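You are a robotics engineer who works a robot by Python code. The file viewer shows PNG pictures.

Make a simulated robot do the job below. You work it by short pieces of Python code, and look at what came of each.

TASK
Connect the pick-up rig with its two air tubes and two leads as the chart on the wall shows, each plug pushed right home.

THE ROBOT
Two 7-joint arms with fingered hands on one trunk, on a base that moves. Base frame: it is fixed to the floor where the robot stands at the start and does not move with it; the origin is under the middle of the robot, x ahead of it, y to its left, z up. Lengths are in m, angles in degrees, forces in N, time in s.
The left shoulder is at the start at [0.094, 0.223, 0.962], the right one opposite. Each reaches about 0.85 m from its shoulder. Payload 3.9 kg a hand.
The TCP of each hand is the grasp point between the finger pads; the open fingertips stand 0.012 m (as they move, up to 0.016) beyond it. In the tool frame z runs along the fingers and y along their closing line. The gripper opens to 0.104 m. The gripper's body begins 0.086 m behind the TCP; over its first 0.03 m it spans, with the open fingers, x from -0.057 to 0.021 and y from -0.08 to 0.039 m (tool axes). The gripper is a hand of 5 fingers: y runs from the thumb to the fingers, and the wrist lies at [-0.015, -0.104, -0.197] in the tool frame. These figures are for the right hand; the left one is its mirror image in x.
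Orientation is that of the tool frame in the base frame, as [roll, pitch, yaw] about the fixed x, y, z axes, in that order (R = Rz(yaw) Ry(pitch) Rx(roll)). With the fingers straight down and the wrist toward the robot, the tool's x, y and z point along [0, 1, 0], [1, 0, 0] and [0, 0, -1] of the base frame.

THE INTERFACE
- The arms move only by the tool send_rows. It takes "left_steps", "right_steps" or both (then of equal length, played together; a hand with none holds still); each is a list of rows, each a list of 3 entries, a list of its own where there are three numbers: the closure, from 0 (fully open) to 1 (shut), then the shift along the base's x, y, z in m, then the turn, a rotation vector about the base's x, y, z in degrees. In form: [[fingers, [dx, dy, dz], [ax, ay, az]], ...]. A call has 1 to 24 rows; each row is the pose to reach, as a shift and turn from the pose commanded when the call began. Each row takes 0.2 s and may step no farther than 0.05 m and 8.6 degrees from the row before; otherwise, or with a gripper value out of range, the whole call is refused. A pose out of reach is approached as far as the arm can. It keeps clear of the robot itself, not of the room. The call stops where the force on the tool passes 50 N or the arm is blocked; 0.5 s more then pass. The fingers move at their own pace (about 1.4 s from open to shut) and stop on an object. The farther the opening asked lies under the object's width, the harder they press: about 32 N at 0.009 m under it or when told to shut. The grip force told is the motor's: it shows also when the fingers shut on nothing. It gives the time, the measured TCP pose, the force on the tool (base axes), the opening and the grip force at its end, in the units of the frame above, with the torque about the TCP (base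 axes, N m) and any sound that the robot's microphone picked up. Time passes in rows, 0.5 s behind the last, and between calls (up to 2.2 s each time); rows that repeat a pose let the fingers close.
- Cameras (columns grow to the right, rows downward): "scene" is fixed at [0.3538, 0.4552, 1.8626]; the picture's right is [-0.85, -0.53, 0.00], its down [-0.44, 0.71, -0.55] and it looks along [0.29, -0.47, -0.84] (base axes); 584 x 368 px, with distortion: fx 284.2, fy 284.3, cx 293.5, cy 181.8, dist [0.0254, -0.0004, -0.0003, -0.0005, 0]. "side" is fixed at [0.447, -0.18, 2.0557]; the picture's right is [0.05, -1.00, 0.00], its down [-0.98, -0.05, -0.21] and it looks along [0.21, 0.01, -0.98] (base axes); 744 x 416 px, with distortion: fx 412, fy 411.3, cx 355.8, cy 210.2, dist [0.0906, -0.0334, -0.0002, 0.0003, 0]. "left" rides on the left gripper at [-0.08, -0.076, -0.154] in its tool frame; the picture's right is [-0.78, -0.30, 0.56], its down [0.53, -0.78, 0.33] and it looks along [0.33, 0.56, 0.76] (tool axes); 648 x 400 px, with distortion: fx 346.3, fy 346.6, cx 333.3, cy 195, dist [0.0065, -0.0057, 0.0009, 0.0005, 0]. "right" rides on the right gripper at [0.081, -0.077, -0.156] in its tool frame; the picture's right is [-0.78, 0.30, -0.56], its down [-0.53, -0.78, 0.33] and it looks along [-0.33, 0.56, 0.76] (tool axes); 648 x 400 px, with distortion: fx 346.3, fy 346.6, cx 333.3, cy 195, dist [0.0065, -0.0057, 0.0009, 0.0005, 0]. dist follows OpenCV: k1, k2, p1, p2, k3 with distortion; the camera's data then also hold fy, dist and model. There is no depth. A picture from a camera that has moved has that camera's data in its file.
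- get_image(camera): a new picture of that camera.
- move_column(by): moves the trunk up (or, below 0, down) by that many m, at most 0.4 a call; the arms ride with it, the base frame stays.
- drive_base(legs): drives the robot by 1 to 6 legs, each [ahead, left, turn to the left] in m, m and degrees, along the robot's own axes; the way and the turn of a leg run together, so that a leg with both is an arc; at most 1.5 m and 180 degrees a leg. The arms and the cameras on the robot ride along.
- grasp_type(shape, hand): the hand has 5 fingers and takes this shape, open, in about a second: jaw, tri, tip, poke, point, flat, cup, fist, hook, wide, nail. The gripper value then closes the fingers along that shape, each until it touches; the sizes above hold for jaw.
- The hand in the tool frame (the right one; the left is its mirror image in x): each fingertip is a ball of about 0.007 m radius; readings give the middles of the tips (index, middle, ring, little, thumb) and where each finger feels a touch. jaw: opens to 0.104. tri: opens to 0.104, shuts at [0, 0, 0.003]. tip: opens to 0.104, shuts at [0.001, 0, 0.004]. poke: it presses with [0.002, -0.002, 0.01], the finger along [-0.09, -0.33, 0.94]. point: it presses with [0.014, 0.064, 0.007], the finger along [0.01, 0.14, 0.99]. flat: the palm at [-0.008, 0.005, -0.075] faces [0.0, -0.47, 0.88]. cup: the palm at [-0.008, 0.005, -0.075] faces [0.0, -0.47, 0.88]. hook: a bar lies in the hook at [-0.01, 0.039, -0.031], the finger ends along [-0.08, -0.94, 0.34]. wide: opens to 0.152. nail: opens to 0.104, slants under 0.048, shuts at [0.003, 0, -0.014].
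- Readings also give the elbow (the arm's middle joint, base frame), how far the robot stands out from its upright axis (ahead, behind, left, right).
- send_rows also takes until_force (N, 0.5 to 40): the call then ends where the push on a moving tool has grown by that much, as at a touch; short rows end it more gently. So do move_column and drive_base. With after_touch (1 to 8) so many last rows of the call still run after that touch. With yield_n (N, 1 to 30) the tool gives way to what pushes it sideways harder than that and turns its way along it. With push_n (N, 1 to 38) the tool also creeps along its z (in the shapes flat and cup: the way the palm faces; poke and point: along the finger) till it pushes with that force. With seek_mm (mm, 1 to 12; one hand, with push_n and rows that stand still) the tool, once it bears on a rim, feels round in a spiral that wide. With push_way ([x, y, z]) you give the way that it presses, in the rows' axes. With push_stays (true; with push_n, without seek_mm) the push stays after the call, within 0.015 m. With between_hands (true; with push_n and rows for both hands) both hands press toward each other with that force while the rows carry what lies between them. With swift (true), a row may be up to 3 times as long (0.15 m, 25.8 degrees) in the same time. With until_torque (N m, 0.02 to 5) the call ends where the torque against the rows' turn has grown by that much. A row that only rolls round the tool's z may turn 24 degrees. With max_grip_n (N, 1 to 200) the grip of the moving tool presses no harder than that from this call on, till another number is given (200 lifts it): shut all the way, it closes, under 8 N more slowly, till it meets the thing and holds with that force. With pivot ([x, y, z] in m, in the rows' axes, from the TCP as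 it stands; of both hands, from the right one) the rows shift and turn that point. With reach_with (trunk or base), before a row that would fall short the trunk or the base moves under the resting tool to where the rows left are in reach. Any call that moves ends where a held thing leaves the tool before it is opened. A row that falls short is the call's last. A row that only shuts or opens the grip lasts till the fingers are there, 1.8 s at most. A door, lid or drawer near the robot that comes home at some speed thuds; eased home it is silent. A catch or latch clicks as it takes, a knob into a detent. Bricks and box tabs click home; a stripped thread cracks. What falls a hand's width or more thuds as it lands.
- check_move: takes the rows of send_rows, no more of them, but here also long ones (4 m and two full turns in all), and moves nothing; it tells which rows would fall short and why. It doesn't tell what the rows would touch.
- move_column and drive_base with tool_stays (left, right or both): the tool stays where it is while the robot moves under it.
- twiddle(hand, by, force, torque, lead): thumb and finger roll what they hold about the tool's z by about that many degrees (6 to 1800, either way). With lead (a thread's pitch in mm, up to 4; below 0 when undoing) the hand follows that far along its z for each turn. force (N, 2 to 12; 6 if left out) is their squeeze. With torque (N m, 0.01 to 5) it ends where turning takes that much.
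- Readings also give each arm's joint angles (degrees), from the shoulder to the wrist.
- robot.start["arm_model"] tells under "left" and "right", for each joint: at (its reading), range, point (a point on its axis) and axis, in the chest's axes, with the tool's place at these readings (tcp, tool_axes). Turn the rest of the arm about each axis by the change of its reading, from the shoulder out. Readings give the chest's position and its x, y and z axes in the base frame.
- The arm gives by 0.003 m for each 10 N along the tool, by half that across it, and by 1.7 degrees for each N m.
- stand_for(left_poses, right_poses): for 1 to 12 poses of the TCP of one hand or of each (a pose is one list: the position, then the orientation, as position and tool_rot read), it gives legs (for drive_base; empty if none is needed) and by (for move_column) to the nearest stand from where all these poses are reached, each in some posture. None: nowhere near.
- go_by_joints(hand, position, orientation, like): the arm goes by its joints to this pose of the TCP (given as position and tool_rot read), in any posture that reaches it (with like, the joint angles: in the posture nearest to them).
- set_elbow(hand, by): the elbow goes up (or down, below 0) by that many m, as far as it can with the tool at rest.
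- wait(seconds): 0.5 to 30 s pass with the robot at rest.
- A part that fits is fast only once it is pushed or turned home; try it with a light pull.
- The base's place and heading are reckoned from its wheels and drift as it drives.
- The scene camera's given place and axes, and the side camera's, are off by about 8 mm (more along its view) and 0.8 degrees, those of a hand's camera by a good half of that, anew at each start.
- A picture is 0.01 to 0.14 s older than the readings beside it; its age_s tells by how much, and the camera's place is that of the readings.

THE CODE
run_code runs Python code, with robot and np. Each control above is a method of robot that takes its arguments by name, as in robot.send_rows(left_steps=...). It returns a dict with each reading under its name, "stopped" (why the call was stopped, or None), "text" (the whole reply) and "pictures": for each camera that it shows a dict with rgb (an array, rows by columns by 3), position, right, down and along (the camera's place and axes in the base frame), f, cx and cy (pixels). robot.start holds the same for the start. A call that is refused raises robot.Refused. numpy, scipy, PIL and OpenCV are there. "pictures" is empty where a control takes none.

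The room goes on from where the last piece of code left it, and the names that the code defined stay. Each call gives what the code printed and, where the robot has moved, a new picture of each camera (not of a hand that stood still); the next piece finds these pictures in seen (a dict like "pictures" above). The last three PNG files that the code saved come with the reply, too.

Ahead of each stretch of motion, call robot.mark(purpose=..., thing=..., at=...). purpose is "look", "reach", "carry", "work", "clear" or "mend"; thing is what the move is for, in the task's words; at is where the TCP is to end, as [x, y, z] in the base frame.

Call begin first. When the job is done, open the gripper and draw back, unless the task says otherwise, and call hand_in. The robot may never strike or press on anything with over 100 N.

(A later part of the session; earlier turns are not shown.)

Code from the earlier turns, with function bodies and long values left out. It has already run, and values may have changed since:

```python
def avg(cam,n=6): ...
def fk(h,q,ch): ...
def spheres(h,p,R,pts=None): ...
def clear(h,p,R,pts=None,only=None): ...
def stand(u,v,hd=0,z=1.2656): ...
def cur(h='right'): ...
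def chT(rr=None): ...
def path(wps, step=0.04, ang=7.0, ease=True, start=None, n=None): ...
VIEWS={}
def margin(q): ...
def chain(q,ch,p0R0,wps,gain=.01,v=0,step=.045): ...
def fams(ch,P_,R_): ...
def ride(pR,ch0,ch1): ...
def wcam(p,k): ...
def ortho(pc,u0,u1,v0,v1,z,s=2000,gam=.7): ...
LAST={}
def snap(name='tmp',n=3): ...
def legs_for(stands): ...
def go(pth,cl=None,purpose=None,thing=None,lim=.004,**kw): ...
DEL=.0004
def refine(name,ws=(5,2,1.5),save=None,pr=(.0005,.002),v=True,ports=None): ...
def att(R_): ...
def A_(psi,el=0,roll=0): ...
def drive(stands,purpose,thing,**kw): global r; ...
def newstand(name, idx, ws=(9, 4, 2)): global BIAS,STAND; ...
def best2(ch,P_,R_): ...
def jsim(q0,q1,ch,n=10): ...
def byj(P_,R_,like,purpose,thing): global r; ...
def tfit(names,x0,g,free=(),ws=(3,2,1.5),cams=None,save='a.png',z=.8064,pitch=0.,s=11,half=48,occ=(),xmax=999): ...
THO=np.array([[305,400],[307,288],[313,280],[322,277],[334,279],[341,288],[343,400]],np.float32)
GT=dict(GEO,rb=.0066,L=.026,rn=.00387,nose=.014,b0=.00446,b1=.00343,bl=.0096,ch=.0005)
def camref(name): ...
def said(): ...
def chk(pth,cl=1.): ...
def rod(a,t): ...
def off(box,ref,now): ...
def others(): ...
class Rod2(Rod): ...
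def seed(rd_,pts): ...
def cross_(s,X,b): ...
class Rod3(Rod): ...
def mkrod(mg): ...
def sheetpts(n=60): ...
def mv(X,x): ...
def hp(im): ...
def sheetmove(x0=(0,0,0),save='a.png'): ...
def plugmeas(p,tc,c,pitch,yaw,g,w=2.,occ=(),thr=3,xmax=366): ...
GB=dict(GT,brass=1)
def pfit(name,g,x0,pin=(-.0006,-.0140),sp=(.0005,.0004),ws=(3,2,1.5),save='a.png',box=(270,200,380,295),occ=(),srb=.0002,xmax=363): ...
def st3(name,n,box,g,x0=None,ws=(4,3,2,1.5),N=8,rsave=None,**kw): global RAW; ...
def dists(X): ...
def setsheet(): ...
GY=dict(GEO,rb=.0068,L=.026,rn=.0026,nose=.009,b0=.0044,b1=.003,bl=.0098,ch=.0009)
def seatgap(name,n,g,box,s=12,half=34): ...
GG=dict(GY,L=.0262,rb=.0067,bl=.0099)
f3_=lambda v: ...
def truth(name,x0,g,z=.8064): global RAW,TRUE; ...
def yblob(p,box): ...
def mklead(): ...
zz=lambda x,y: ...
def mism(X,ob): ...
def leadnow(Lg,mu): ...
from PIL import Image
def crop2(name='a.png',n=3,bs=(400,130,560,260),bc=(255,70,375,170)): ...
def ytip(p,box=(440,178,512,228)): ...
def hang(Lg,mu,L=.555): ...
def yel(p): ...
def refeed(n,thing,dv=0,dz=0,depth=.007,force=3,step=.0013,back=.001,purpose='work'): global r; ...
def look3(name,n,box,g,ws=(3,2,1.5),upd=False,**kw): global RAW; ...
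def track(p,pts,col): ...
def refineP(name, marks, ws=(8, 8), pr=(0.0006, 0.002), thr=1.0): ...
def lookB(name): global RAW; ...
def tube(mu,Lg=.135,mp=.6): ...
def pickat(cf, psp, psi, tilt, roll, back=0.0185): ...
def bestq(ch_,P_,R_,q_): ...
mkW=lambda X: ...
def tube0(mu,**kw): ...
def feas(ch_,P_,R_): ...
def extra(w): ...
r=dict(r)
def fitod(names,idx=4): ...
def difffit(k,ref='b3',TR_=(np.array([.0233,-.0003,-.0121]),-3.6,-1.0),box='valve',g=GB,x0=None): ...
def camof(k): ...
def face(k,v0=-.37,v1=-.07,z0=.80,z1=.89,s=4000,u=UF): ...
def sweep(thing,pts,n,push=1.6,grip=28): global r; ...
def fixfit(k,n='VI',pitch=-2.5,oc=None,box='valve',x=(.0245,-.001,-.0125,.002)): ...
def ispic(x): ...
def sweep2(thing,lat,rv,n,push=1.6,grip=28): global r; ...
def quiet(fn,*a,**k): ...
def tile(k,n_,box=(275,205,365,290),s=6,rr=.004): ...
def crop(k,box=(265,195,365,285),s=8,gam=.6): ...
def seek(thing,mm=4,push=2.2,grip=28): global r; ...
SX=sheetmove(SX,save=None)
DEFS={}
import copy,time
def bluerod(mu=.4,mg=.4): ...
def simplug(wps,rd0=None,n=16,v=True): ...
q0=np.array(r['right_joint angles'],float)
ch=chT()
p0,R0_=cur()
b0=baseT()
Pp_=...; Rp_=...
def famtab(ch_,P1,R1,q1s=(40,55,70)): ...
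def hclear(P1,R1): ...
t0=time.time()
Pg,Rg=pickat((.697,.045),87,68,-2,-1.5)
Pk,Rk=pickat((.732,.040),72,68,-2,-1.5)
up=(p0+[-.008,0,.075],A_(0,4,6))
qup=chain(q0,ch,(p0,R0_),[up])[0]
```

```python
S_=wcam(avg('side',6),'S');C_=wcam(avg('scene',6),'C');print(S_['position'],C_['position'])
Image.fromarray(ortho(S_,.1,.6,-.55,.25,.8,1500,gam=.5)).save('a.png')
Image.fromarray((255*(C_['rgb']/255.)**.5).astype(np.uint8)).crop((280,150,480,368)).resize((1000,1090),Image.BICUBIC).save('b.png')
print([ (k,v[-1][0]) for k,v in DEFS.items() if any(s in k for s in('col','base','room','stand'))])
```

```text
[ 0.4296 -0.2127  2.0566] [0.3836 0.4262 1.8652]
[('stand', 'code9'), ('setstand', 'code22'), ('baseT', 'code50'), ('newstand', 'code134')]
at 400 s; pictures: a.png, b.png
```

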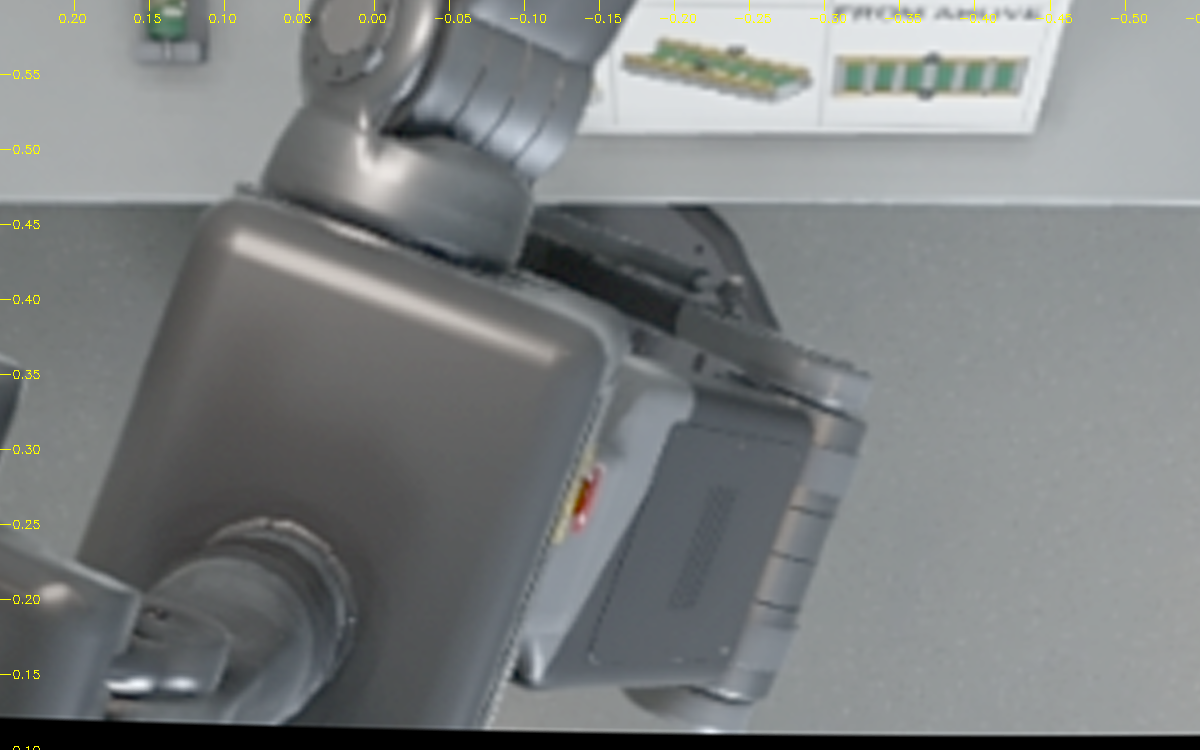

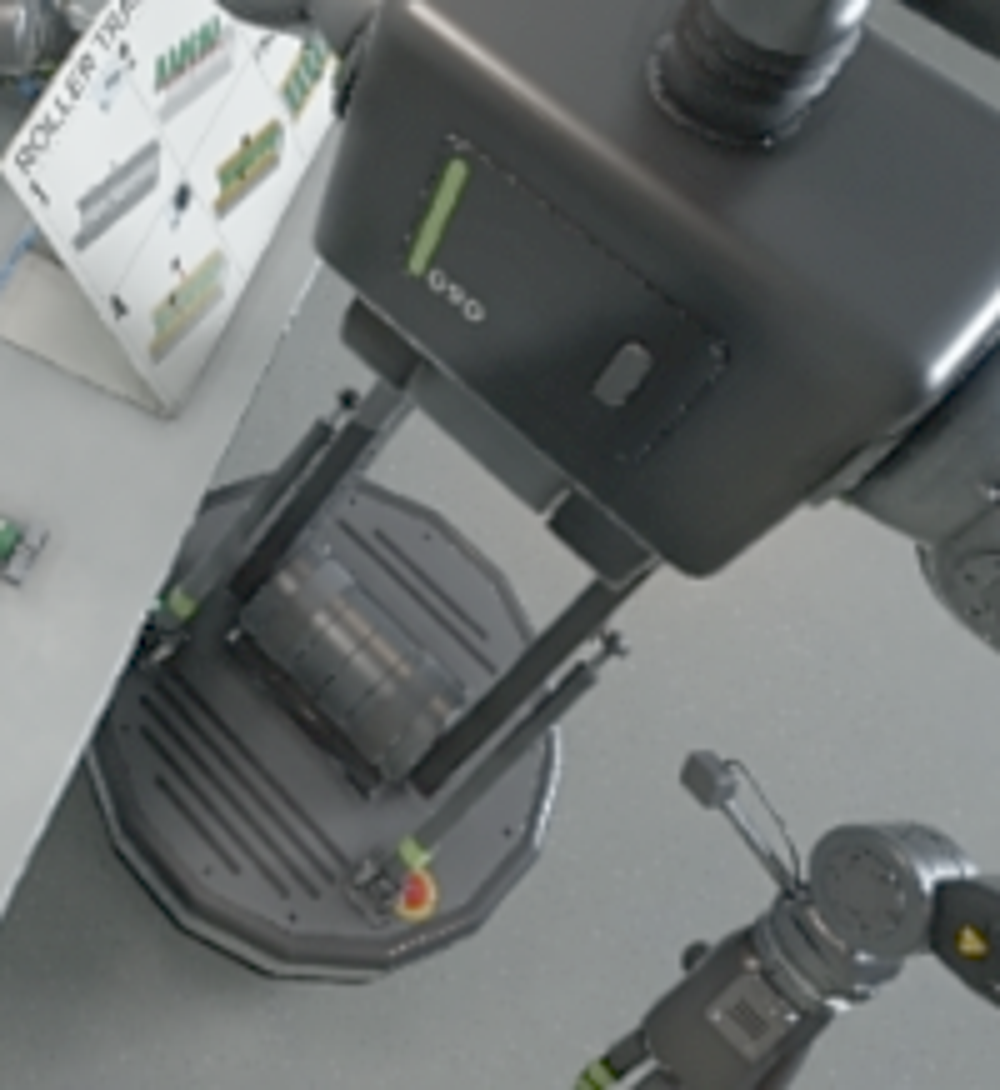

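```python
up=(p0+[-.008,0,.10],A_(0,4,6))
qup,w_,m_,ms=chain(q0,ch,(p0,R0_),[(p0+[-.003,0,.02],R0_),up]);print(qup.round(0),w_,m_,ms)
for hd,v_,u_ in((86,-.06,.29),(90,-.07,.288),(92,-.08,.288)):
    print('==',hd,v_,u_)
    for t in(.33,.66,1):
        ch2=stand(b0[0]+(u_-b0[0])*t,b0[1]+(v_-b0[1])*t,70+(hd-70)*t,1.273);p1,R1,pts_,_=fk('right',qup,ch2);print('  ride',p1.round(3),att(R1),pts_[3].round(2),clear('right',p1,R1,pts_))
    for q1 in(50,60):
        qq=min([t for f_ in fams(ch2,Pg+[0,0,.03],Rg) for t in f_],key=lambda x:abs(x[0][0]-q1))[0];print(' hover',qq.round(0),round(margin(qq).min()))
        q2_,w_,m_,ms=chain(qq,ch2,(Pg+[0,0,.03],Rg),[(Pg,Rg),(Pk,Rk)]);print('   pick',q2_.round(0),w_,m_,ms)
        wps=[(np.array([.745,.012,.816]),A_(60,0,2)),(np.array([.763,-.05,.83]),A_(40,1,5)),(np.array([.762,-.10,.829]),A_(17,2,6)),(np.array([.757,-.1272,.827]),A_(0,2,6)),(np.array([.785,-.1272,.827]),A_(0,2,6))]
        q3_,w_,m_,ms=chain(q2_,ch2,(Pk,Rk),wps,step=.02,v=3 if hd==90 else 0);print('   PA',q3_.round(0),w_,m_,ms)
```

```text
[  44.  122. -105.  135. -120.   67.    6.] (0.034, 'wrist', 'sheet') 9 0.0
== 86 -0.06 0.29
  ride [ 0.79  -0.189  0.927] [5, 4, 6] [ 0.76 -0.28  1.38] (0.055, 'hand', 'dome')
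  ride [ 0.798 -0.148  0.927] [11, 4, 6] [ 0.78 -0.24  1.38] (0.045, 'hand', 'dome')
  ride [ 0.802 -0.106  0.927] [16, 4, 6] [ 0.79 -0.2   1.38] (0.035, 'hand', 'dome')
 hover [  50.   74. -117.  132. -143.   95.    7.] 12
   pick [  47.   75. -117.  125. -146.   88.    3.] (0.012, 'fore', 'sheet') 16 0.0
   PA [  40.  104. -115.  121. -116.   52.   24.] (-0.004, 'wrist', 'sheet') 15 0.0
 hover [  63.   71. -131.  132. -142.   92.   11.] 12
   pick [  60.   73. -131.  125. -145.   85.    7.] (0.016, 'wrist', 'sheet') 16 0.0
   PA [  54.  106. -126.  121. -117.   56.   22.] (-0.004, 'wrist', 'sheet') 15 0.0
== 90 -0.07 0.288
  ride [ 0.792 -0.18   0.927] [7, 4, 6] [ 0.77 -0.27  1.38] (0.054, 'hand', 'dome')
  ride [ 0.8   -0.131  0.927] [13, 4, 6] [ 0.79 -0.22  1.38] (0.037, 'hand', 'dome')
  ride [ 0.802 -0.08   0.927] [20, 4, 6] [ 0.8  -0.17  1.38] (0.034, 'hand', 'dome')
 hover [  49.   76. -117.  133. -143.   93.    9.] 11
   pick [  46.   77. -118.  125. -146.   86.    6.] (0.015, 'fore', 'sheet') 16 0.0
   0 [0.73 0.02 0.8 ] [  46.   81. -116.  127. -145.   84.    6.] [ 0.83 -0.01  1.22] (0.014, 'fore', 'sheet')
   3 [ 0.76 -0.02  0.83] [  45.   93. -114.  129. -140.   74.   10.] [ 0.84 -0.07  1.27] (0.003, 'wrist', 'sheet')
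   6 [ 0.76 -0.07  0.83] [  41.  100. -117.  129. -135.   64.   22.] [ 0.84 -0.09  1.29] (-0.0, 'wrist', 'sheet')
   9 [ 0.76 -0.12  0.83] [  39.  103. -120.  126. -126.   52.   32.] [ 0.83 -0.1   1.31] (0.02, 'wrist', 'sheet')
   12 [ 0.78 -0.13  0.83] [  38.  105. -118.  121. -116.   47.   26.] [ 0.83 -0.11  1.32] (0.054, 'wrist', 'sheet')
   PA [  38.  105. -118.  121. -116.   47.   26.] (-0.004, 'wrist', 'sheet') 15 0.0
 hover [  62.   74. -132.  133. -142.   90.   12.] 11
   pick [  58.   75. -132.  125. -145.   84.    9.] (0.016, 'wrist', 'sheet') 15 0.0
   0 [0.73 0.02 0.8 ] [  59.   79. -131.  127. -144.   82.    8.] [ 0.83 -0.    1.22] (0.016, 'wrist', 'sheet')
   3 [ 0.76 -0.02  0.83] [  59.   94. -128.  129. -140.   75.    9.] [ 0.84 -0.07  1.27] (0.003, 'wrist', 'sheet')
   6 [ 0.76 -0.07  0.83] [  56.  101. -129.  129. -136.   66.   19.] [ 0.84 -0.11  1.29] (-0.0, 'wrist', 'sheet')
   9 [ 0.76 -0.12  0.83] [  54.  106. -131.  126. -126.   56.   29.] [ 0.83 -0.13  1.31] (0.02, 'wrist', 'sheet')
   12 [ 0.78 -0.13  0.83] [  52.  108. -128.  121. -117.   52.   23.] [ 0.83 -0.13  1.32] (0.054, 'wrist', 'sheet')
   PA [  52.  108. -128.  121. -117.   52.   23.] (-0.004, 'wrist', 'sheet') 15 0.0
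== 92 -0.08 0.288
  ride [ 0.793 -0.178  0.927] [7, 4, 6] [ 0.77 -0.27  1.38] (0.053, 'hand', 'dome')
  ride [ 0.802 -0.126  0.927] [15, 4, 6] [ 0.79 -0.22  1.38] (0.035, 'hand', 'dome')
  ride [ 0.802 -0.072  0.927] [22, 4, 6] [ 0.8  -0.16  1.38] (0.034, 'hand', 'dome')
 hover [  49.   77. -117.  132. -142.   92.   10.] 12
   pick [  46.   78. -117.  125. -145.   85.    7.] (0.016, 'wrist', 'sheet') 16 0.0
   PA [  37.  105. -118.  120. -116.   46.   27.] (-0.004, 'wrist', 'sheet') 15 0.0
 hover [  62.   75. -132.  132. -141.   90.   13.] 12
   pick [  58.   76. -132.  125. -144.   83.   10.] (0.016, 'wrist', 'sheet') 15 0.0
   PA [  52.  108. -129.  120. -116.   51.   24.] (-0.004, 'wrist', 'sheet') 15 0.0
at 400 s; pictures: none, as the robot has not moved
```

```python
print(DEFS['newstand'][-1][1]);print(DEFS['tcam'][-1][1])
p0,R0_=cur()
pth=[(p0,R0_)]+path([(p0+[-.004,0,.02],R0_),(p0+[-.010,0,.10],A_(0,4,6))],step=.032)
go(pth,[.76]*len(pth),'clear','blue tube');said()
```

```text
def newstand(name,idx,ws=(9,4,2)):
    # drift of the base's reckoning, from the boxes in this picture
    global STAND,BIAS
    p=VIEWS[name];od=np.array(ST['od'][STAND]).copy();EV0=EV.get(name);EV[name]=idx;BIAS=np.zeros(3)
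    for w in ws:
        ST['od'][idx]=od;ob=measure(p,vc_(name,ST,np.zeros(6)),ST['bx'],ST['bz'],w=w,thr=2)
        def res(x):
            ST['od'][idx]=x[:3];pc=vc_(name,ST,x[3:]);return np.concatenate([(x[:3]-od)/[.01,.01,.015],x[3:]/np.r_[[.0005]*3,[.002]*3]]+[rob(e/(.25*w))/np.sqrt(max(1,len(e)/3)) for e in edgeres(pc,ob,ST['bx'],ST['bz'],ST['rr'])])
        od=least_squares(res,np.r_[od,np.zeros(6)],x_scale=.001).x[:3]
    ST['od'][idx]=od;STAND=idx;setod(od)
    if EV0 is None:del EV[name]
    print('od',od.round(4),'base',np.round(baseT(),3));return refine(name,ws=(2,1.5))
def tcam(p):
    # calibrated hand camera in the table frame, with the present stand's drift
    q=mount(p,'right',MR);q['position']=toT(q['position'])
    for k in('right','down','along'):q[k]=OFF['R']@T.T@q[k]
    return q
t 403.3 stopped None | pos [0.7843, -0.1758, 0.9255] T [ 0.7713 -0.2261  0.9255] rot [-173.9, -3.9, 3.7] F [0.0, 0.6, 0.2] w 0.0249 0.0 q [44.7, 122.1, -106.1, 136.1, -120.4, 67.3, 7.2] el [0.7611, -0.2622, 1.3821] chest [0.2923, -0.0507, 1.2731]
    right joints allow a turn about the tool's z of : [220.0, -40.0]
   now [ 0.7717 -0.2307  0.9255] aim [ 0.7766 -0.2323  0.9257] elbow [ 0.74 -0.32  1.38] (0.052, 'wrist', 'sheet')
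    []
at 403 s; pictures: scene, right, side
```

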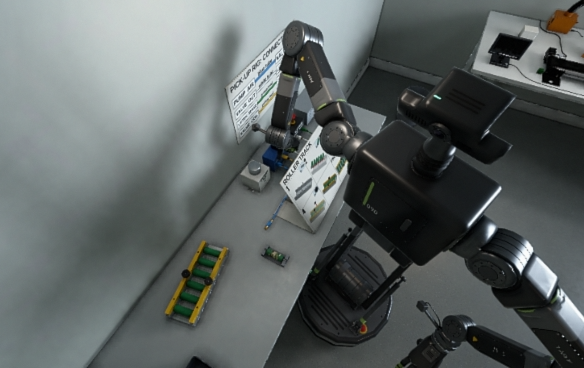

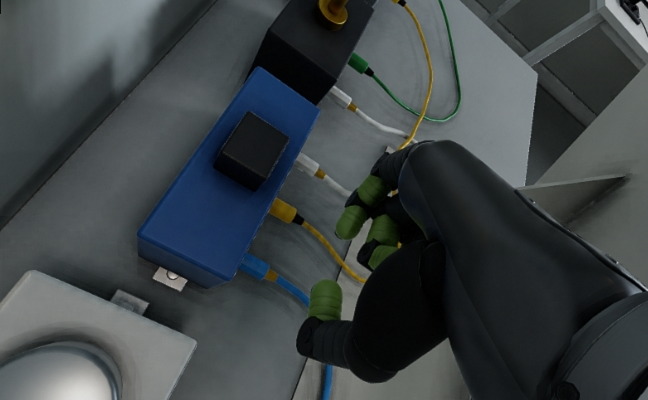

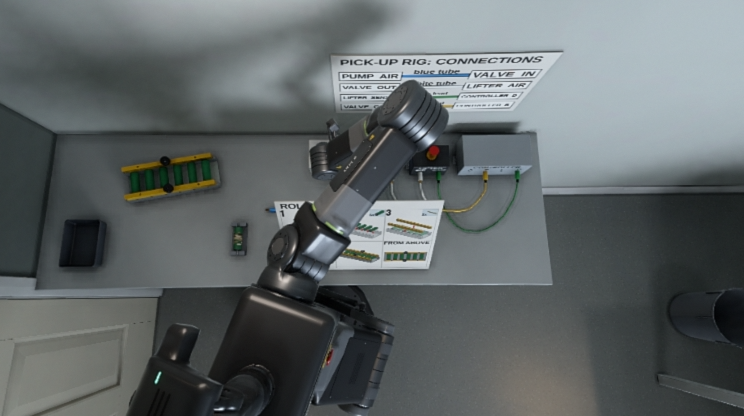

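```python
snap('b22',10);refine('b22',ws=(5,3,2,1.5))
ims=[seatgap('b22',n_,g_,bx_,s=10,half=26) for n_,g_,bx_ in(('VI',GB,'valve'),('VC',GY,'valve'),('VO',GT,'valve'),('LA',GT,'lifter'),('LS',GG,'lifter'))]
Image.fromarray(np.vstack([np.hstack(ims[:3]),np.hstack(ims[3:]+[ims[0]*0])])).save('a.png')
SX=sheetmove(SX,save=None);setsheet()
print(legs_for([(.288,-.07,90)]))
drive([(.288,-.07,90)],'reach','blue tube')
snap('b23',8);newstand('b23',5)
```

```text
b22 TCP [ 0.7712 -0.2308  0.9267] vs readings [-1.   0.2  0.8] sd [0.1 0.2 0.2] rot [-0.04  0.05  0.04] [('p000', 21, -0.1), ('p101', 6, -0.3), ('p200', 20, -0.0), ('p210', 20, -0.3), ('v001', 13, 0.0), ('v010', 11, 0.3), ('v101', 28, 0.3), ('v111', 36, 0.3), ('v201', 20, 0.2), ('v211', 20, 0.2), ('l101', 25, -0.5), ('l111', 8, 0.0), ('l201', 10, -0.1), ('l211', 16, 0.2)] {}
b22 VI front stands 0.3 mm off the face, side 0.4 mm, yaw -0.6
b22 VC front stands 0.8 mm off the face, side -0.1 mm, yaw 1.2
b22 VO front stands 1.1 mm off the face, side -0.0 mm, yaw -0.0
b22 LA front stands 1.6 mm off the face, side -0.6 mm, yaw 0.1
b22 LS front stands 1.1 mm off the face, side 0.1 mm, yaw 1.3
sheet moved by u -0.0252 v 0.0291 turn -0.8  -> 0.0385 corners [0.0377, 0.0415, 0.0355, 0.0395]
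[[-0.028303892844776177, 0.004358065533082488, 19.94364898440942]]
t 405.0 stopped None | pos [0.8007, -0.0276, 0.9266] T [ 0.7972 -0.0793  0.9266] rot [-174.0, -3.9, 23.9] F [-0.2, 0.2, 0.0] w 0.0249 0.0 q [44.7, 122.1, -106.2, 136.1, -120.4, 67.3, 7.3] el [0.8081, -0.1157, 1.3826] chest [0.2953, -0.0802, 1.2731]
   base [ 0.292 -0.066 90.056] took 1.7 hand [ 0.798 -0.084  0.927] []
od [-0.0016 -0.0049 -0.0072] base [ 0.292 -0.065 89.885]
b23 TCP [ 0.7981 -0.0841  0.9261] vs readings [ 0.   0.  -0.2] sd [0.2 0.2 0.4] rot [-0.09 -0.02 -0.02] [('p010', 15, -0.4), ('p111', 21, -0.1), ('p201', 20, -0.3), ('p211', 20, 0.1), ('v101', 27, -0.1), ('v111', 35, 0.5), ('l101', 26, -0.1), ('l111', 20, 0.7), ('l211', 18, 0.1), ('c101', 8, 0.8), ('c211', 5, -0.0)] {}
at 405 s; pictures: scene, right, left, side, a.png
```

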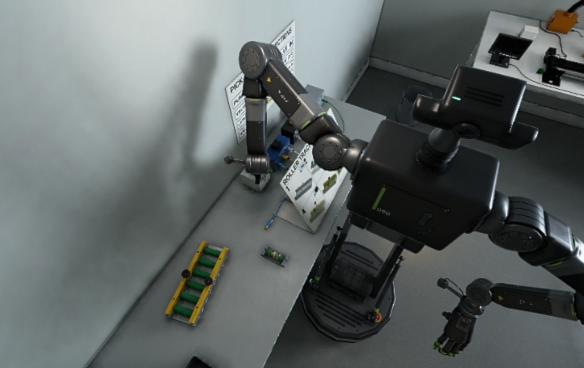

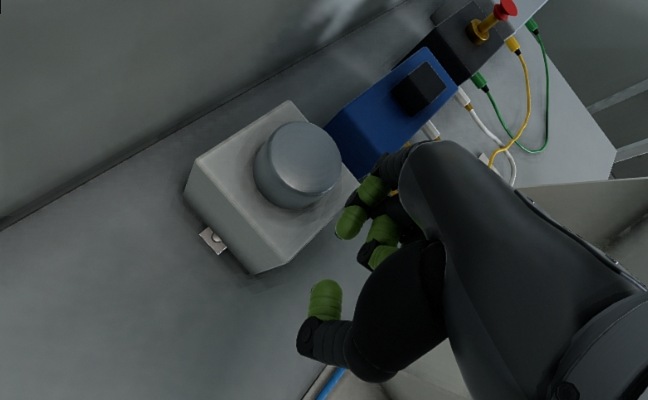

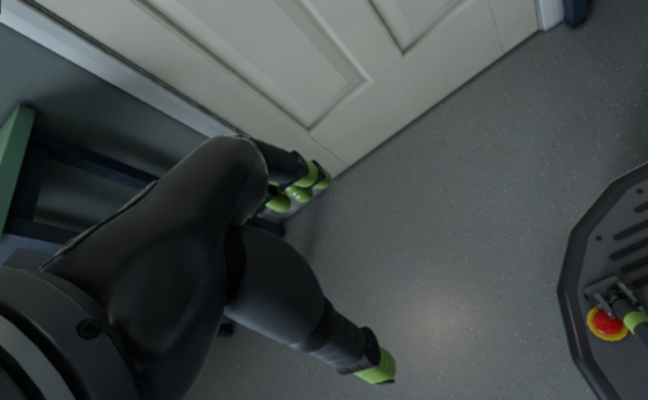

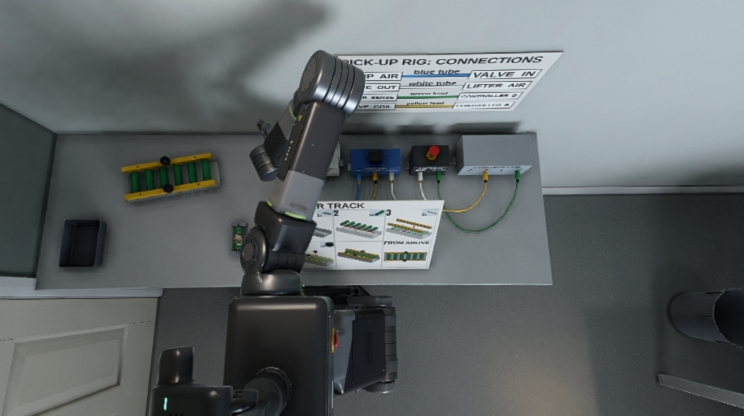

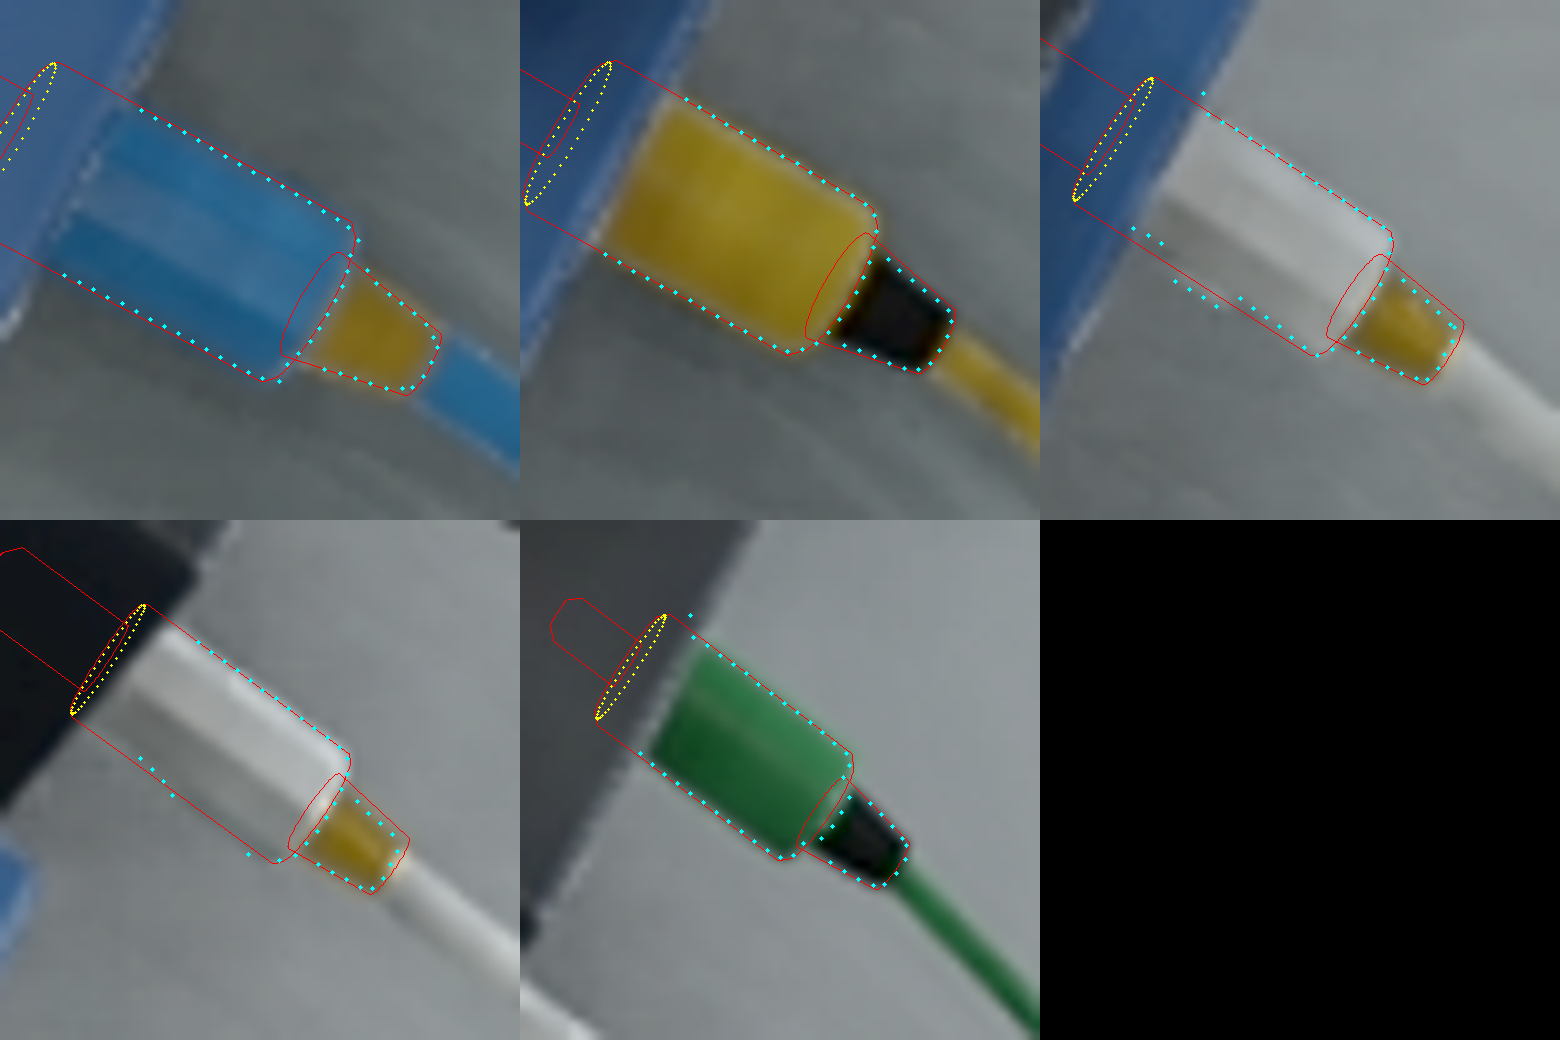

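```python
q0=np.array(r['right_joint angles'],float);ch=chT();p0,R0_=cur()
Pg,Rg=pickat((.697,.045),87,67,-1,-1.5);Pg=Pg+[.004,0,0];Ph=Pg+[0,.002,.035];print(Pg,hclear(Pg,Rg),hclear(Ph,Rg))
wps=[(np.array([.775,-.01,.915]),A_(32,2,5)),(np.array([.725,.033,.87]),A_(55,0,1)),(Ph,Rg)]
print(chain(q0,ch,(p0,R0_),wps,v=1))
chk(path(wps),.75)
qh=min([t for f_ in fams(ch,Ph,Rg) for t in f_],key=lambda x:abs(x[0][0]-60))[0];print(qh.round(0));jsim(q0,qh,ch)
```

```text
[0.6996 0.0226 0.7931] (0.021, 'hand', np.int64(14)) (0.019, 'hand', np.int64(14))
   0 [ 0.79 -0.06  0.92] [  45.  118. -102.  136. -119.   72.    7.] [ 0.81 -0.16  1.37] (0.047, 'wrist', 'sheet')
   1 [ 0.78 -0.02  0.92] [  45.  111.  -97.  136. -118.   77.    7.] [ 0.83 -0.14  1.34] (0.047, 'wrist', 'sheet')
   2 [0.77 0.   0.91] [  44.  105.  -95.  136. -121.   82.    6.] [ 0.83 -0.11  1.32] (0.045, 'wrist', 'sheet')
   3 [0.75 0.02 0.9 ] [  43.   99.  -94.  136. -124.   86.    6.] [ 0.84 -0.09  1.3 ] (0.045, 'wrist', 'sheet')
   4 [0.74 0.03 0.88] [  41.   93.  -94.  136. -129.   90.    6.] [ 0.84 -0.06  1.27] (0.044, 'fore', 'sheet')
   5 [0.72 0.03 0.86] [  39.   87.  -95.  135. -134.   92.    6.] [ 0.84 -0.04  1.24] (0.031, 'fore', 'sheet')
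   6 [0.71 0.03 0.84] [  36.   81.  -98.  134. -141.   95.    6.] [ 0.83 -0.02  1.21] (0.015, 'fore', 'sheet')
   7 [0.7  0.02 0.83] [  34.   78.  -99.  133. -144.   96.    6.] [ 0.83 -0.02  1.2 ] (0.007, 'fore', 'sheet')
(array([  33.934 ,   77.897 ,  -99.2719,  132.8829, -144.226 ,   95.9253,    6.143 ]), (0.007, 'fore', 'sheet'), 8, np.float64(0.0))
   check: every row is in reach
right fingertips at the last pose, as now bent (base frame): [[0.715, 0.07, 0.841], [0.688, 0.069, 0.874], [0.68, 0.054, 0.883], [0.675, 0.044, 0.89], [0.676, 0.083, 0.842]]
[  63.   75. -131.  133. -141.   91.   13.]
   [ 0.798 -0.086  0.925] [20, 4, 6] [ 0.8  -0.18  1.38] (0.052, 'wrist', 'sheet') (0.034, 'hand', 'dome')
   [ 0.785 -0.08   0.909] [23, 2, 5] [ 0.81 -0.17  1.36] (0.033, 'wrist', 'sheet') (0.024, 'hand', 'dome')
   [ 0.773 -0.073  0.894] [27, 0, 4] [ 0.82 -0.15  1.34] (0.015, 'wrist', 'sheet') (0.015, 'wrist', 'sheet')
   [ 0.762 -0.065  0.881] [31, -1, 3] [ 0.83 -0.13  1.32] (-0.001, 'wrist', 'sheet') (-0.001, 'wrist', 'sheet')
   [ 0.751 -0.056  0.869] [36, -2, 2] [ 0.84 -0.11  1.3 ] (-0.01, 'wrist', 'sheet') (-0.01, 'wrist', 'sheet')
   [ 0.741 -0.046  0.859] [41, -3, 2] [ 0.84 -0.09  1.28] (-0.009, 'wrist', 'sheet') (-0.009, 'wrist', 'sheet')
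   [ 0.732 -0.035  0.85 ] [46, -3, 1] [ 0.84 -0.07  1.27] (-0.004, 'fore', 'sheet') (-0.004, 'fore', 'sheet')
   [ 0.723 -0.022  0.842] [51, -3, 1] [ 0.84 -0.05  1.25] (0.0, 'fore', 'sheet') (0.0, 'fore', 'sheet')
   [ 0.715 -0.008  0.836] [56, -3, 0] [ 0.84 -0.03  1.24] (0.004, 'fore', 'sheet') (0.004, 'fore', 'sheet')
   [0.707 0.008 0.831] [61, -2, -1] [ 0.83 -0.    1.23] (0.012, 'fore', 'sheet') (0.012, 'fore', 'sheet')
   [0.7   0.025 0.828] [67, -1, -1] [0.83 0.02 1.22] (0.019, 'fore', 'sheet') (0.019, 'fore', 'sheet')
at 405 s; pictures: scene, side
```

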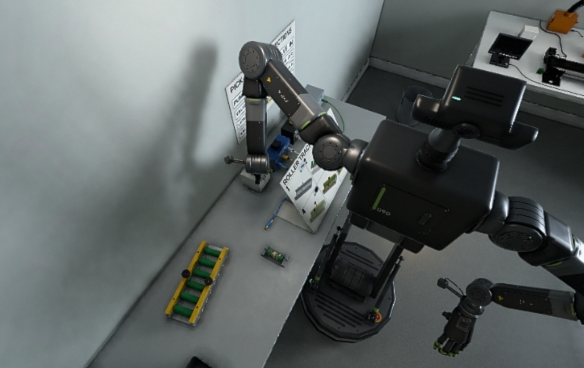

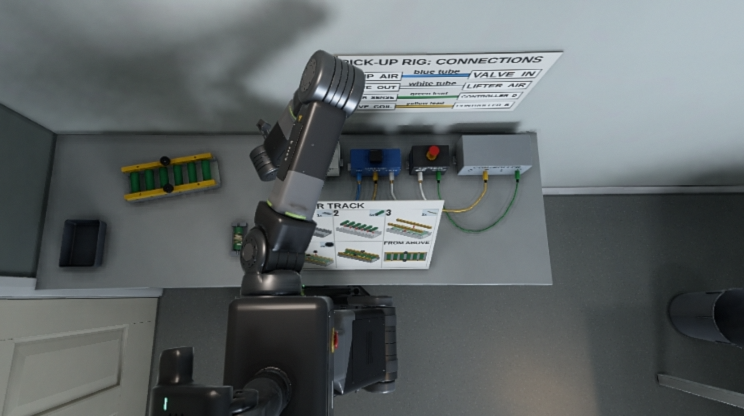

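```python
wps=[(np.array([.778,-.01,.917]),A_(30,2,5)),(np.array([.74,.05,.885]),A_(48,0,1))]
q1_,w_,m_,ms=chain(q0,ch,(p0,R0_),wps);print(q1_.round(0),w_,m_,ms)
Ph=Pg+[0,.004,.035]
qh=min([t for f_ in fams(ch,Ph,Rg) for t in f_],key=lambda x:abs(x[0][0]-63))[0];print(qh.round(0));jsim(q1_,qh,ch,6)
print(chain(qh,ch,(Ph,Rg),[(Pg,Rg)],v=1))
for f_ in fams(ch,Pg,Rg):
    for qq,el,cl_ in f_:print('  ',qq.round(0),el.round(2),cl_,round(margin(qq).min()))
```

```text
[  42.   91.  -91.  133. -124.   92.    4.] (0.047, 'elbow', 'wall') 8 0.0
[  63.   74. -131.  133. -141.   91.   12.]
   [0.74  0.05  0.885] [48, 0, 1] [ 0.84 -0.05  1.26] (0.048, 'elbow', 'wall') (0.048, 'elbow', 'wall')
   [0.729 0.045 0.871] [50, -1, 1] [ 0.84 -0.04  1.25] (0.049, 'elbow', 'wall') (0.049, 'elbow', 'wall')
   [0.72  0.04  0.859] [53, -1, 0] [ 0.84 -0.03  1.24] (0.044, 'fore', 'sheet') (0.044, 'fore', 'sheet')
   [0.712 0.035 0.849] [56, -1, 0] [ 0.84 -0.02  1.23] (0.036, 'fore', 'sheet') (0.036, 'fore', 'sheet')
   [0.706 0.032 0.84 ] [60, -1, 0] [ 0.83 -0.01  1.22] (0.029, 'fore', 'sheet') (0.029, 'fore', 'sheet')
   [0.701 0.029 0.833] [63, -1, -1] [0.83 0.01 1.22] (0.024, 'fore', 'sheet') (0.024, 'fore', 'sheet')
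   [0.7   0.027 0.828] [67, -1, -1] [0.83 0.02 1.22] (0.021, 'fore', 'sheet') (0.021, 'fore', 'sheet')
   0 [0.7  0.02 0.81] [  60.   72. -131.  130. -142.   89.   14.] [0.82 0.03 1.21] (0.021, 'fore', 'sheet')
   1 [0.7  0.02 0.79] [  58.   70. -131.  127. -142.   87.   15.] [0.82 0.04 1.19] (0.021, 'wrist', 'sheet')
(array([  57.9219,   69.6018, -130.9714,  126.6437, -142.1635,   86.9747,   15.2557]), (0.021, 'fore', 'sheet'), 14, np.float64(0.0))
   [  69.   65. -144.  127. -140.   83.   20.] [0.81 0.07 1.2 ] 0.028 3
   [  63.   68. -137.  127. -141.   85.   17.] [0.81 0.05 1.2 ] 0.026 10
   [  57.   70. -130.  127. -142.   87.   15.] [0.82 0.04 1.19] 0.022 17
   [  51.   71. -123.  127. -143.   89.   13.] [0.82 0.02 1.19] 0.019 17
   [  45.   72. -116.  127. -144.   90.   11.] [0.82 0.01 1.19] 0.016 17
   [  39.   73. -109.  127. -145.   91.    9.] [0.82 0.   1.18] 0.013 17
   [  32.   74. -101.  127. -146.   93.    7.] [ 0.82 -0.01  1.18] 0.01 17
   [  26.   74.  -94.  127. -147.   94.    6.] [ 0.82 -0.02  1.17] 0.007 17
   [  19.   74.  -87.  127. -148.   95.    4.] [ 0.82 -0.03  1.17] 0.004 16
   [  13.   74.  -79.  127. -149.   96.    3.] [ 0.82 -0.04  1.17] 0.001 15
   [   6.   73.  -72.  127. -150.   97.    1.] [ 0.82 -0.05  1.16] -0.001 14
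   [   0.   72.  -65.  127. -151.   98.   -1.] [ 0.82 -0.06  1.16] -0.004 13
   [  -6.   71.  -58.  127. -152.   99.   -3.] [ 0.82 -0.07  1.15] -0.006 12
   [ -12.   70.  -50.  127. -154.  100.   -6.] [ 0.82 -0.08  1.15] -0.009 10
   [ -18.   68.  -43.  127. -156.  101.   -8.] [ 0.81 -0.09  1.14] -0.012 8
   [ -23.   65.  -36.  127. -158.  103.  -12.] [ 0.81 -0.11  1.13] -0.016 6
   [ -28.   62.  -30.  127. -161.  104.  -16.] [ 0.8  -0.12  1.12] -0.02 3
   [ -32.   58.  -24.  127. -164.  106.  -20.] [ 0.79 -0.14  1.11] -0.025 0
at 405 s; pictures: none, as the robot has not moved
```

```python
pth=path(wps);chk(pth,.74);go(pth,.74,'reach','blue tube');said()
q1_=np.array(r['right_joint angles'],float);ch=chT()
snap('b24',8)
c_,ps_,_=tfit(['b24'],(.697,.045,87),GB,occ=(THO,),ws=(7,4,2,1.5),z=.8062,half=40)
jsim(q1_,qh,ch,6)
```

```text
check: every row is in reach
right fingertips at the last pose, as now bent (base frame): [[0.751, 0.091, 0.897], [0.727, 0.098, 0.931], [0.714, 0.086, 0.94], [0.706, 0.078, 0.946], [0.719, 0.117, 0.899]]
t 406.6 stopped None | pos [0.7332, 0.1019, 0.884] T [0.7383 0.0543 0.884 ] rot [-179.0, -0.3, 51.9] F [0.3, -0.6, 0.6] w 0.0268 0.0 q [43.5, 90.9, -92.4, 132.8, -124.1, 91.9, 4.9] el [0.8414, 0.0124, 1.2624] chest [0.2954, -0.0797, 1.2731]
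    right joints allow a turn about the tool's z of : [270.0, -40.0]
   now [0.7399 0.0498 0.884 ] aim [0.74  0.05  0.885] elbow [ 0.84 -0.05  1.26] (0.047, 'elbow', 'wall')
    []
['b24'] front [0.6987 0.0433 0.8062] psi 85.8 {} rms 0.73
   [0.74  0.048 0.884] [48, 0, 1] [ 0.84 -0.05  1.26] (0.047, 'elbow', 'wall') (0.047, 'elbow', 'wall')
   [0.73  0.043 0.87 ] [50, 0, 1] [ 0.84 -0.04  1.25] (0.048, 'elbow', 'wall') (0.048, 'elbow', 'wall')
   [0.72  0.038 0.859] [53, -1, 0] [ 0.84 -0.03  1.24] (0.042, 'fore', 'sheet') (0.042, 'fore', 'sheet')
   [0.712 0.034 0.849] [56, -1, 0] [ 0.84 -0.02  1.23] (0.035, 'fore', 'sheet') (0.035, 'fore', 'sheet')
   [0.706 0.031 0.84 ] [60, -1, 0] [ 0.83 -0.01  1.22] (0.029, 'fore', 'sheet') (0.029, 'fore', 'sheet')
   [0.702 0.029 0.833] [63, -1, -1] [0.83 0.01 1.22] (0.024, 'fore', 'sheet') (0.024, 'fore', 'sheet')
   [0.7   0.027 0.828] [67, -1, -2] [0.83 0.02 1.22] (0.021, 'fore', 'sheet') (0.021, 'fore', 'sheet')
at 407 s; pictures: scene, right, side, a.png
```

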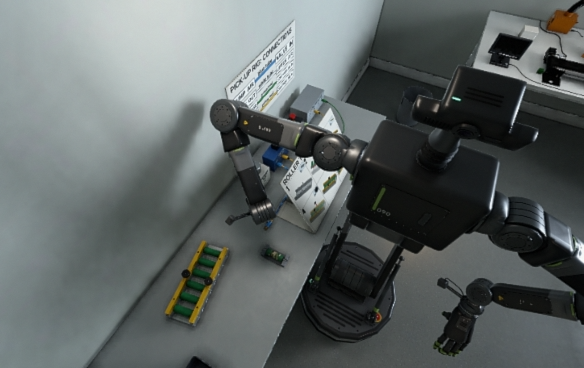

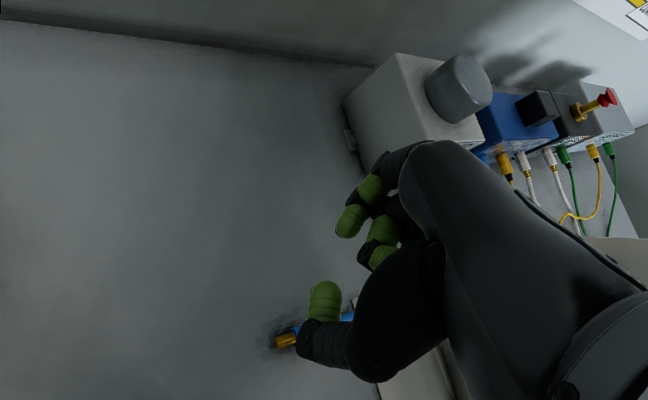

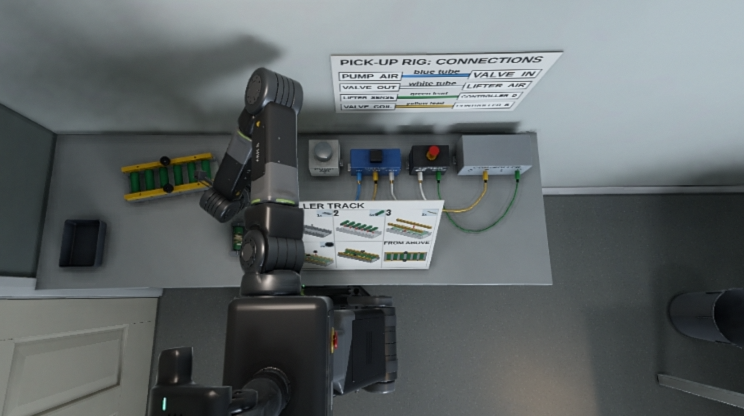

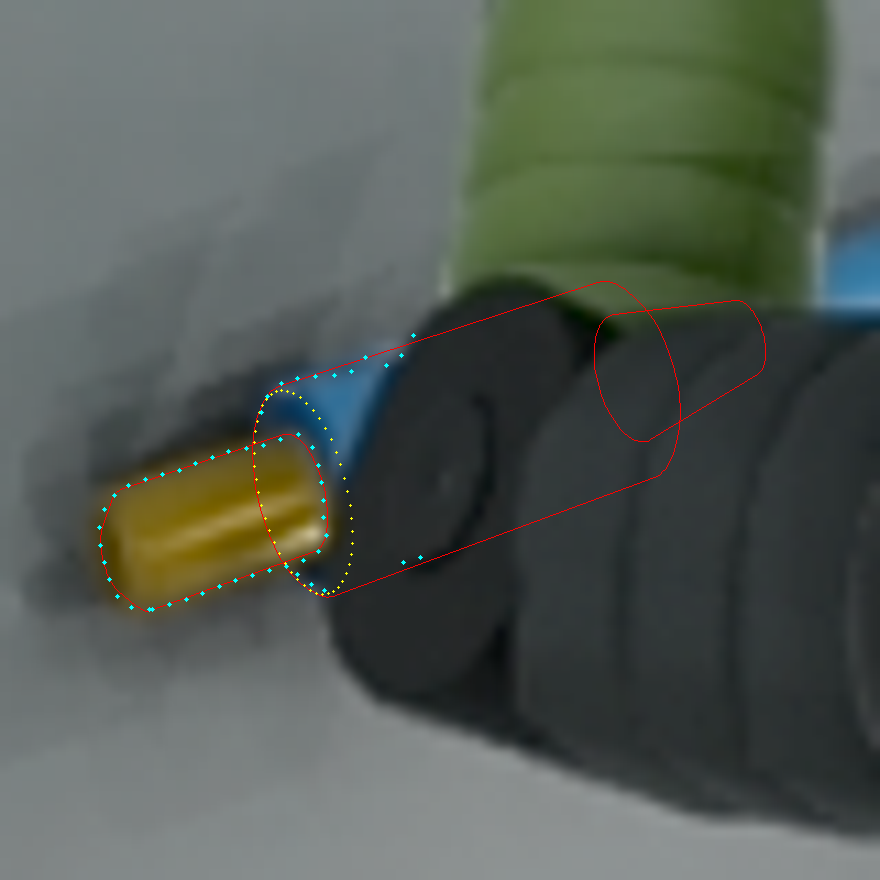

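```python
Pg,Rg=pickat(c_[:2],ps_,67,-1,-1.5);Ph=Pg+[.002,.003,.028]
qh=min([t for f_ in fams(ch,Ph,Rg) for t in f_],key=lambda x:abs(x[0][0]-64))[0];print(Pg.round(4),qh.round(0));jsim(q1_,qh,ch,3)
byj(Ph,Rg,qh,'reach','blue tube')
snap('b25',10);camref('b25')
c_,ps_,_=tfit(['b25'],(c_[0],c_[1],ps_),GB,occ=(THO,),ws=(7,4,2,1.5),z=.8062)
p1,R1,pts_,_=fk('right',r['right_joint angles'],chT());print(clear('right',p1,R1,pts_,only=('fore','elbow','upper','wrist','cam')),hclear(*cur()))
```

```text
[0.6969 0.0209 0.7931] [  62.   73. -131.  132. -141.   90.   13.]
   [0.74  0.048 0.884] [48, 0, 1] [ 0.84 -0.05  1.26] (0.047, 'elbow', 'wall') (0.047, 'elbow', 'wall')
   [0.72  0.038 0.856] [53, -1, 0] [ 0.84 -0.03  1.24] (0.041, 'fore', 'sheet') (0.041, 'fore', 'sheet')
   [0.705 0.029 0.835] [60, -1, 0] [ 0.83 -0.    1.22] (0.027, 'fore', 'sheet') (0.027, 'fore', 'sheet')
   [0.699 0.024 0.821] [67, -1, -2] [0.82 0.02 1.21] (0.019, 'fore', 'sheet') (0.019, 'hand', 'sheet')
t 408.2 stopped None | pos [0.6941, 0.0721, 0.8214] T [0.6973 0.0271 0.8214] rot [178.7, 0.9, 70.9] F [0.0, -0.3, 0.3] w 0.0268 0.1 q [59.7, 74.4, -129.3, 132.4, -142.3, 90.7, 13.2] el [0.8185, 0.0815, 1.2109] chest [0.2956, -0.0782, 1.2716]
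   took 1.6 [0.6988 0.0229 0.8214] [67, -1, -1] []
   ref [0.6987 0.0239 0.8212] [67, -1, -1] readings [0.6988 0.0229 0.8214]
['b25'] front [0.6984 0.0437 0.8062] psi 86.1 {} rms 0.99
(0.017, 'fore', 'sheet') (0.018, 'hand', np.int64(14))
at 408 s; pictures: scene, right, side, a.png
```

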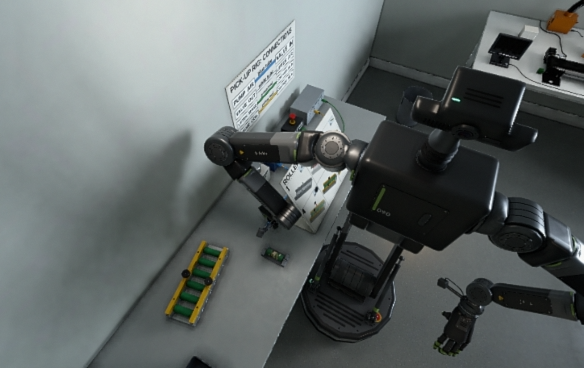

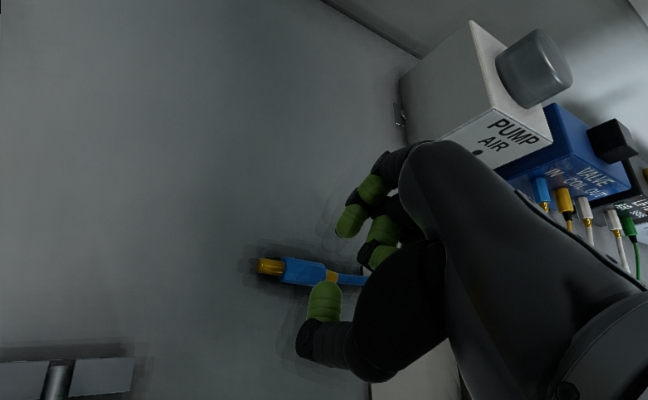

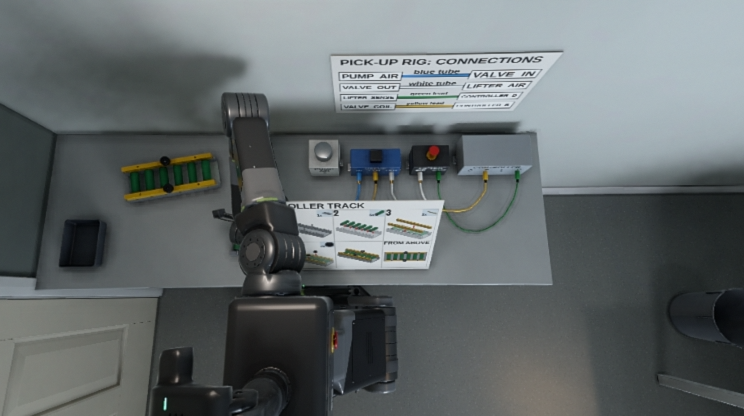

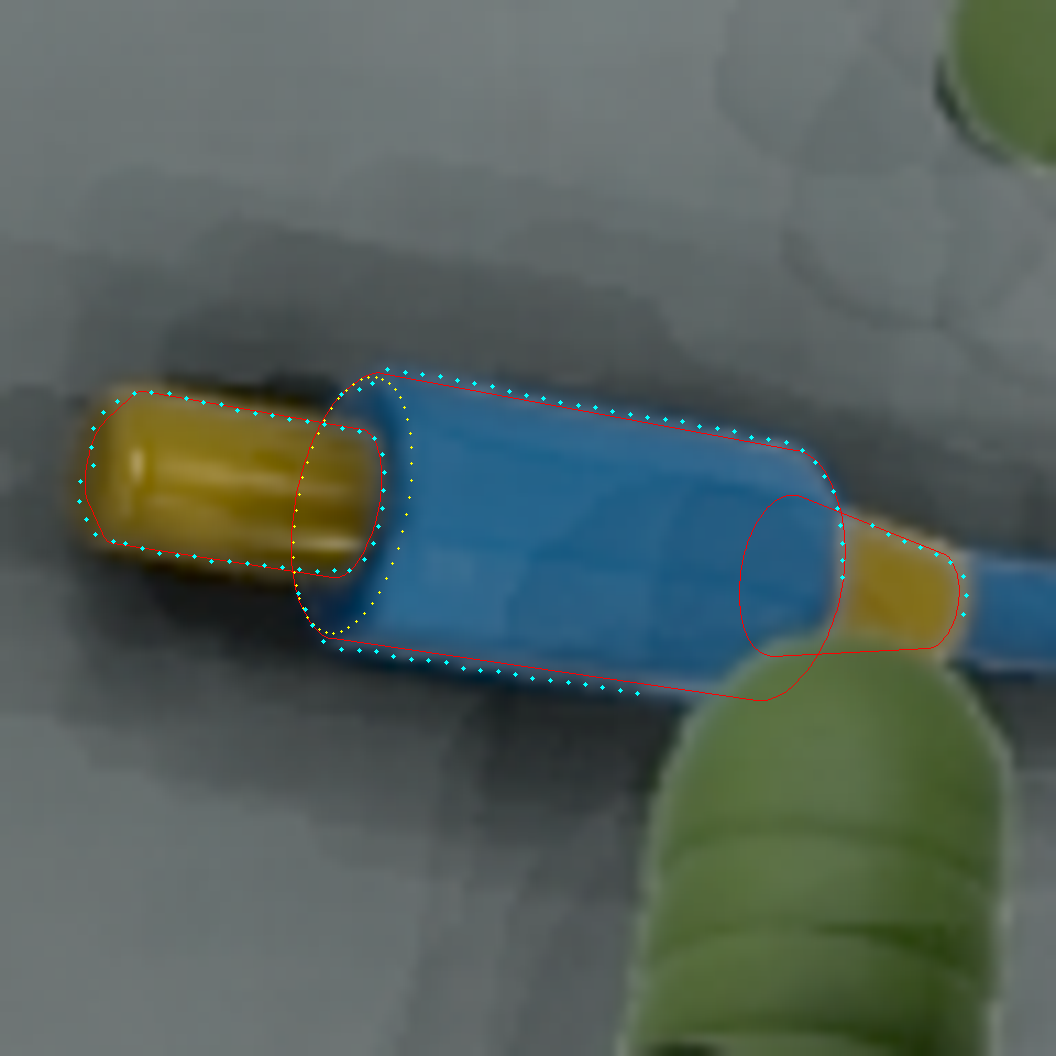

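```python
ref25=LAST['ref'];refine('b25',ws=(5,3,2,1.5),save='b.png')
Image.fromarray(np.vstack([face('b25',v0=-.20,v1=-.07,s=8000)])).save('a.png')
p=VIEWS['b25'];Image.fromarray((255*(p['rgb']/255.)**.7).astype(np.uint8)).crop((440,100,648,270)).resize((1456,1190),Image.BICUBIC).save('c.png')
print(DEL)
```

```text
b25 TCP [0.6988 0.0228 0.8209] vs readings [ 0.  -0.6 -0.4] sd [0.3 0.3 0.3] rot [0.03 0.04 0.07] [('p010', 9, 0.2), ('p111', 5, 0.0), ('p200', 11, -0.1), ('p211', 18, 0.3), ('v001', 6, 0.0), ('v200', 16, -0.1), ('l100', 20, 0.2), ('l200', 9, -0.2), ('c100', 20, -0.1)] {}
0.000401120099029196
at 408 s; pictures: b.png, a.png, c.png
```

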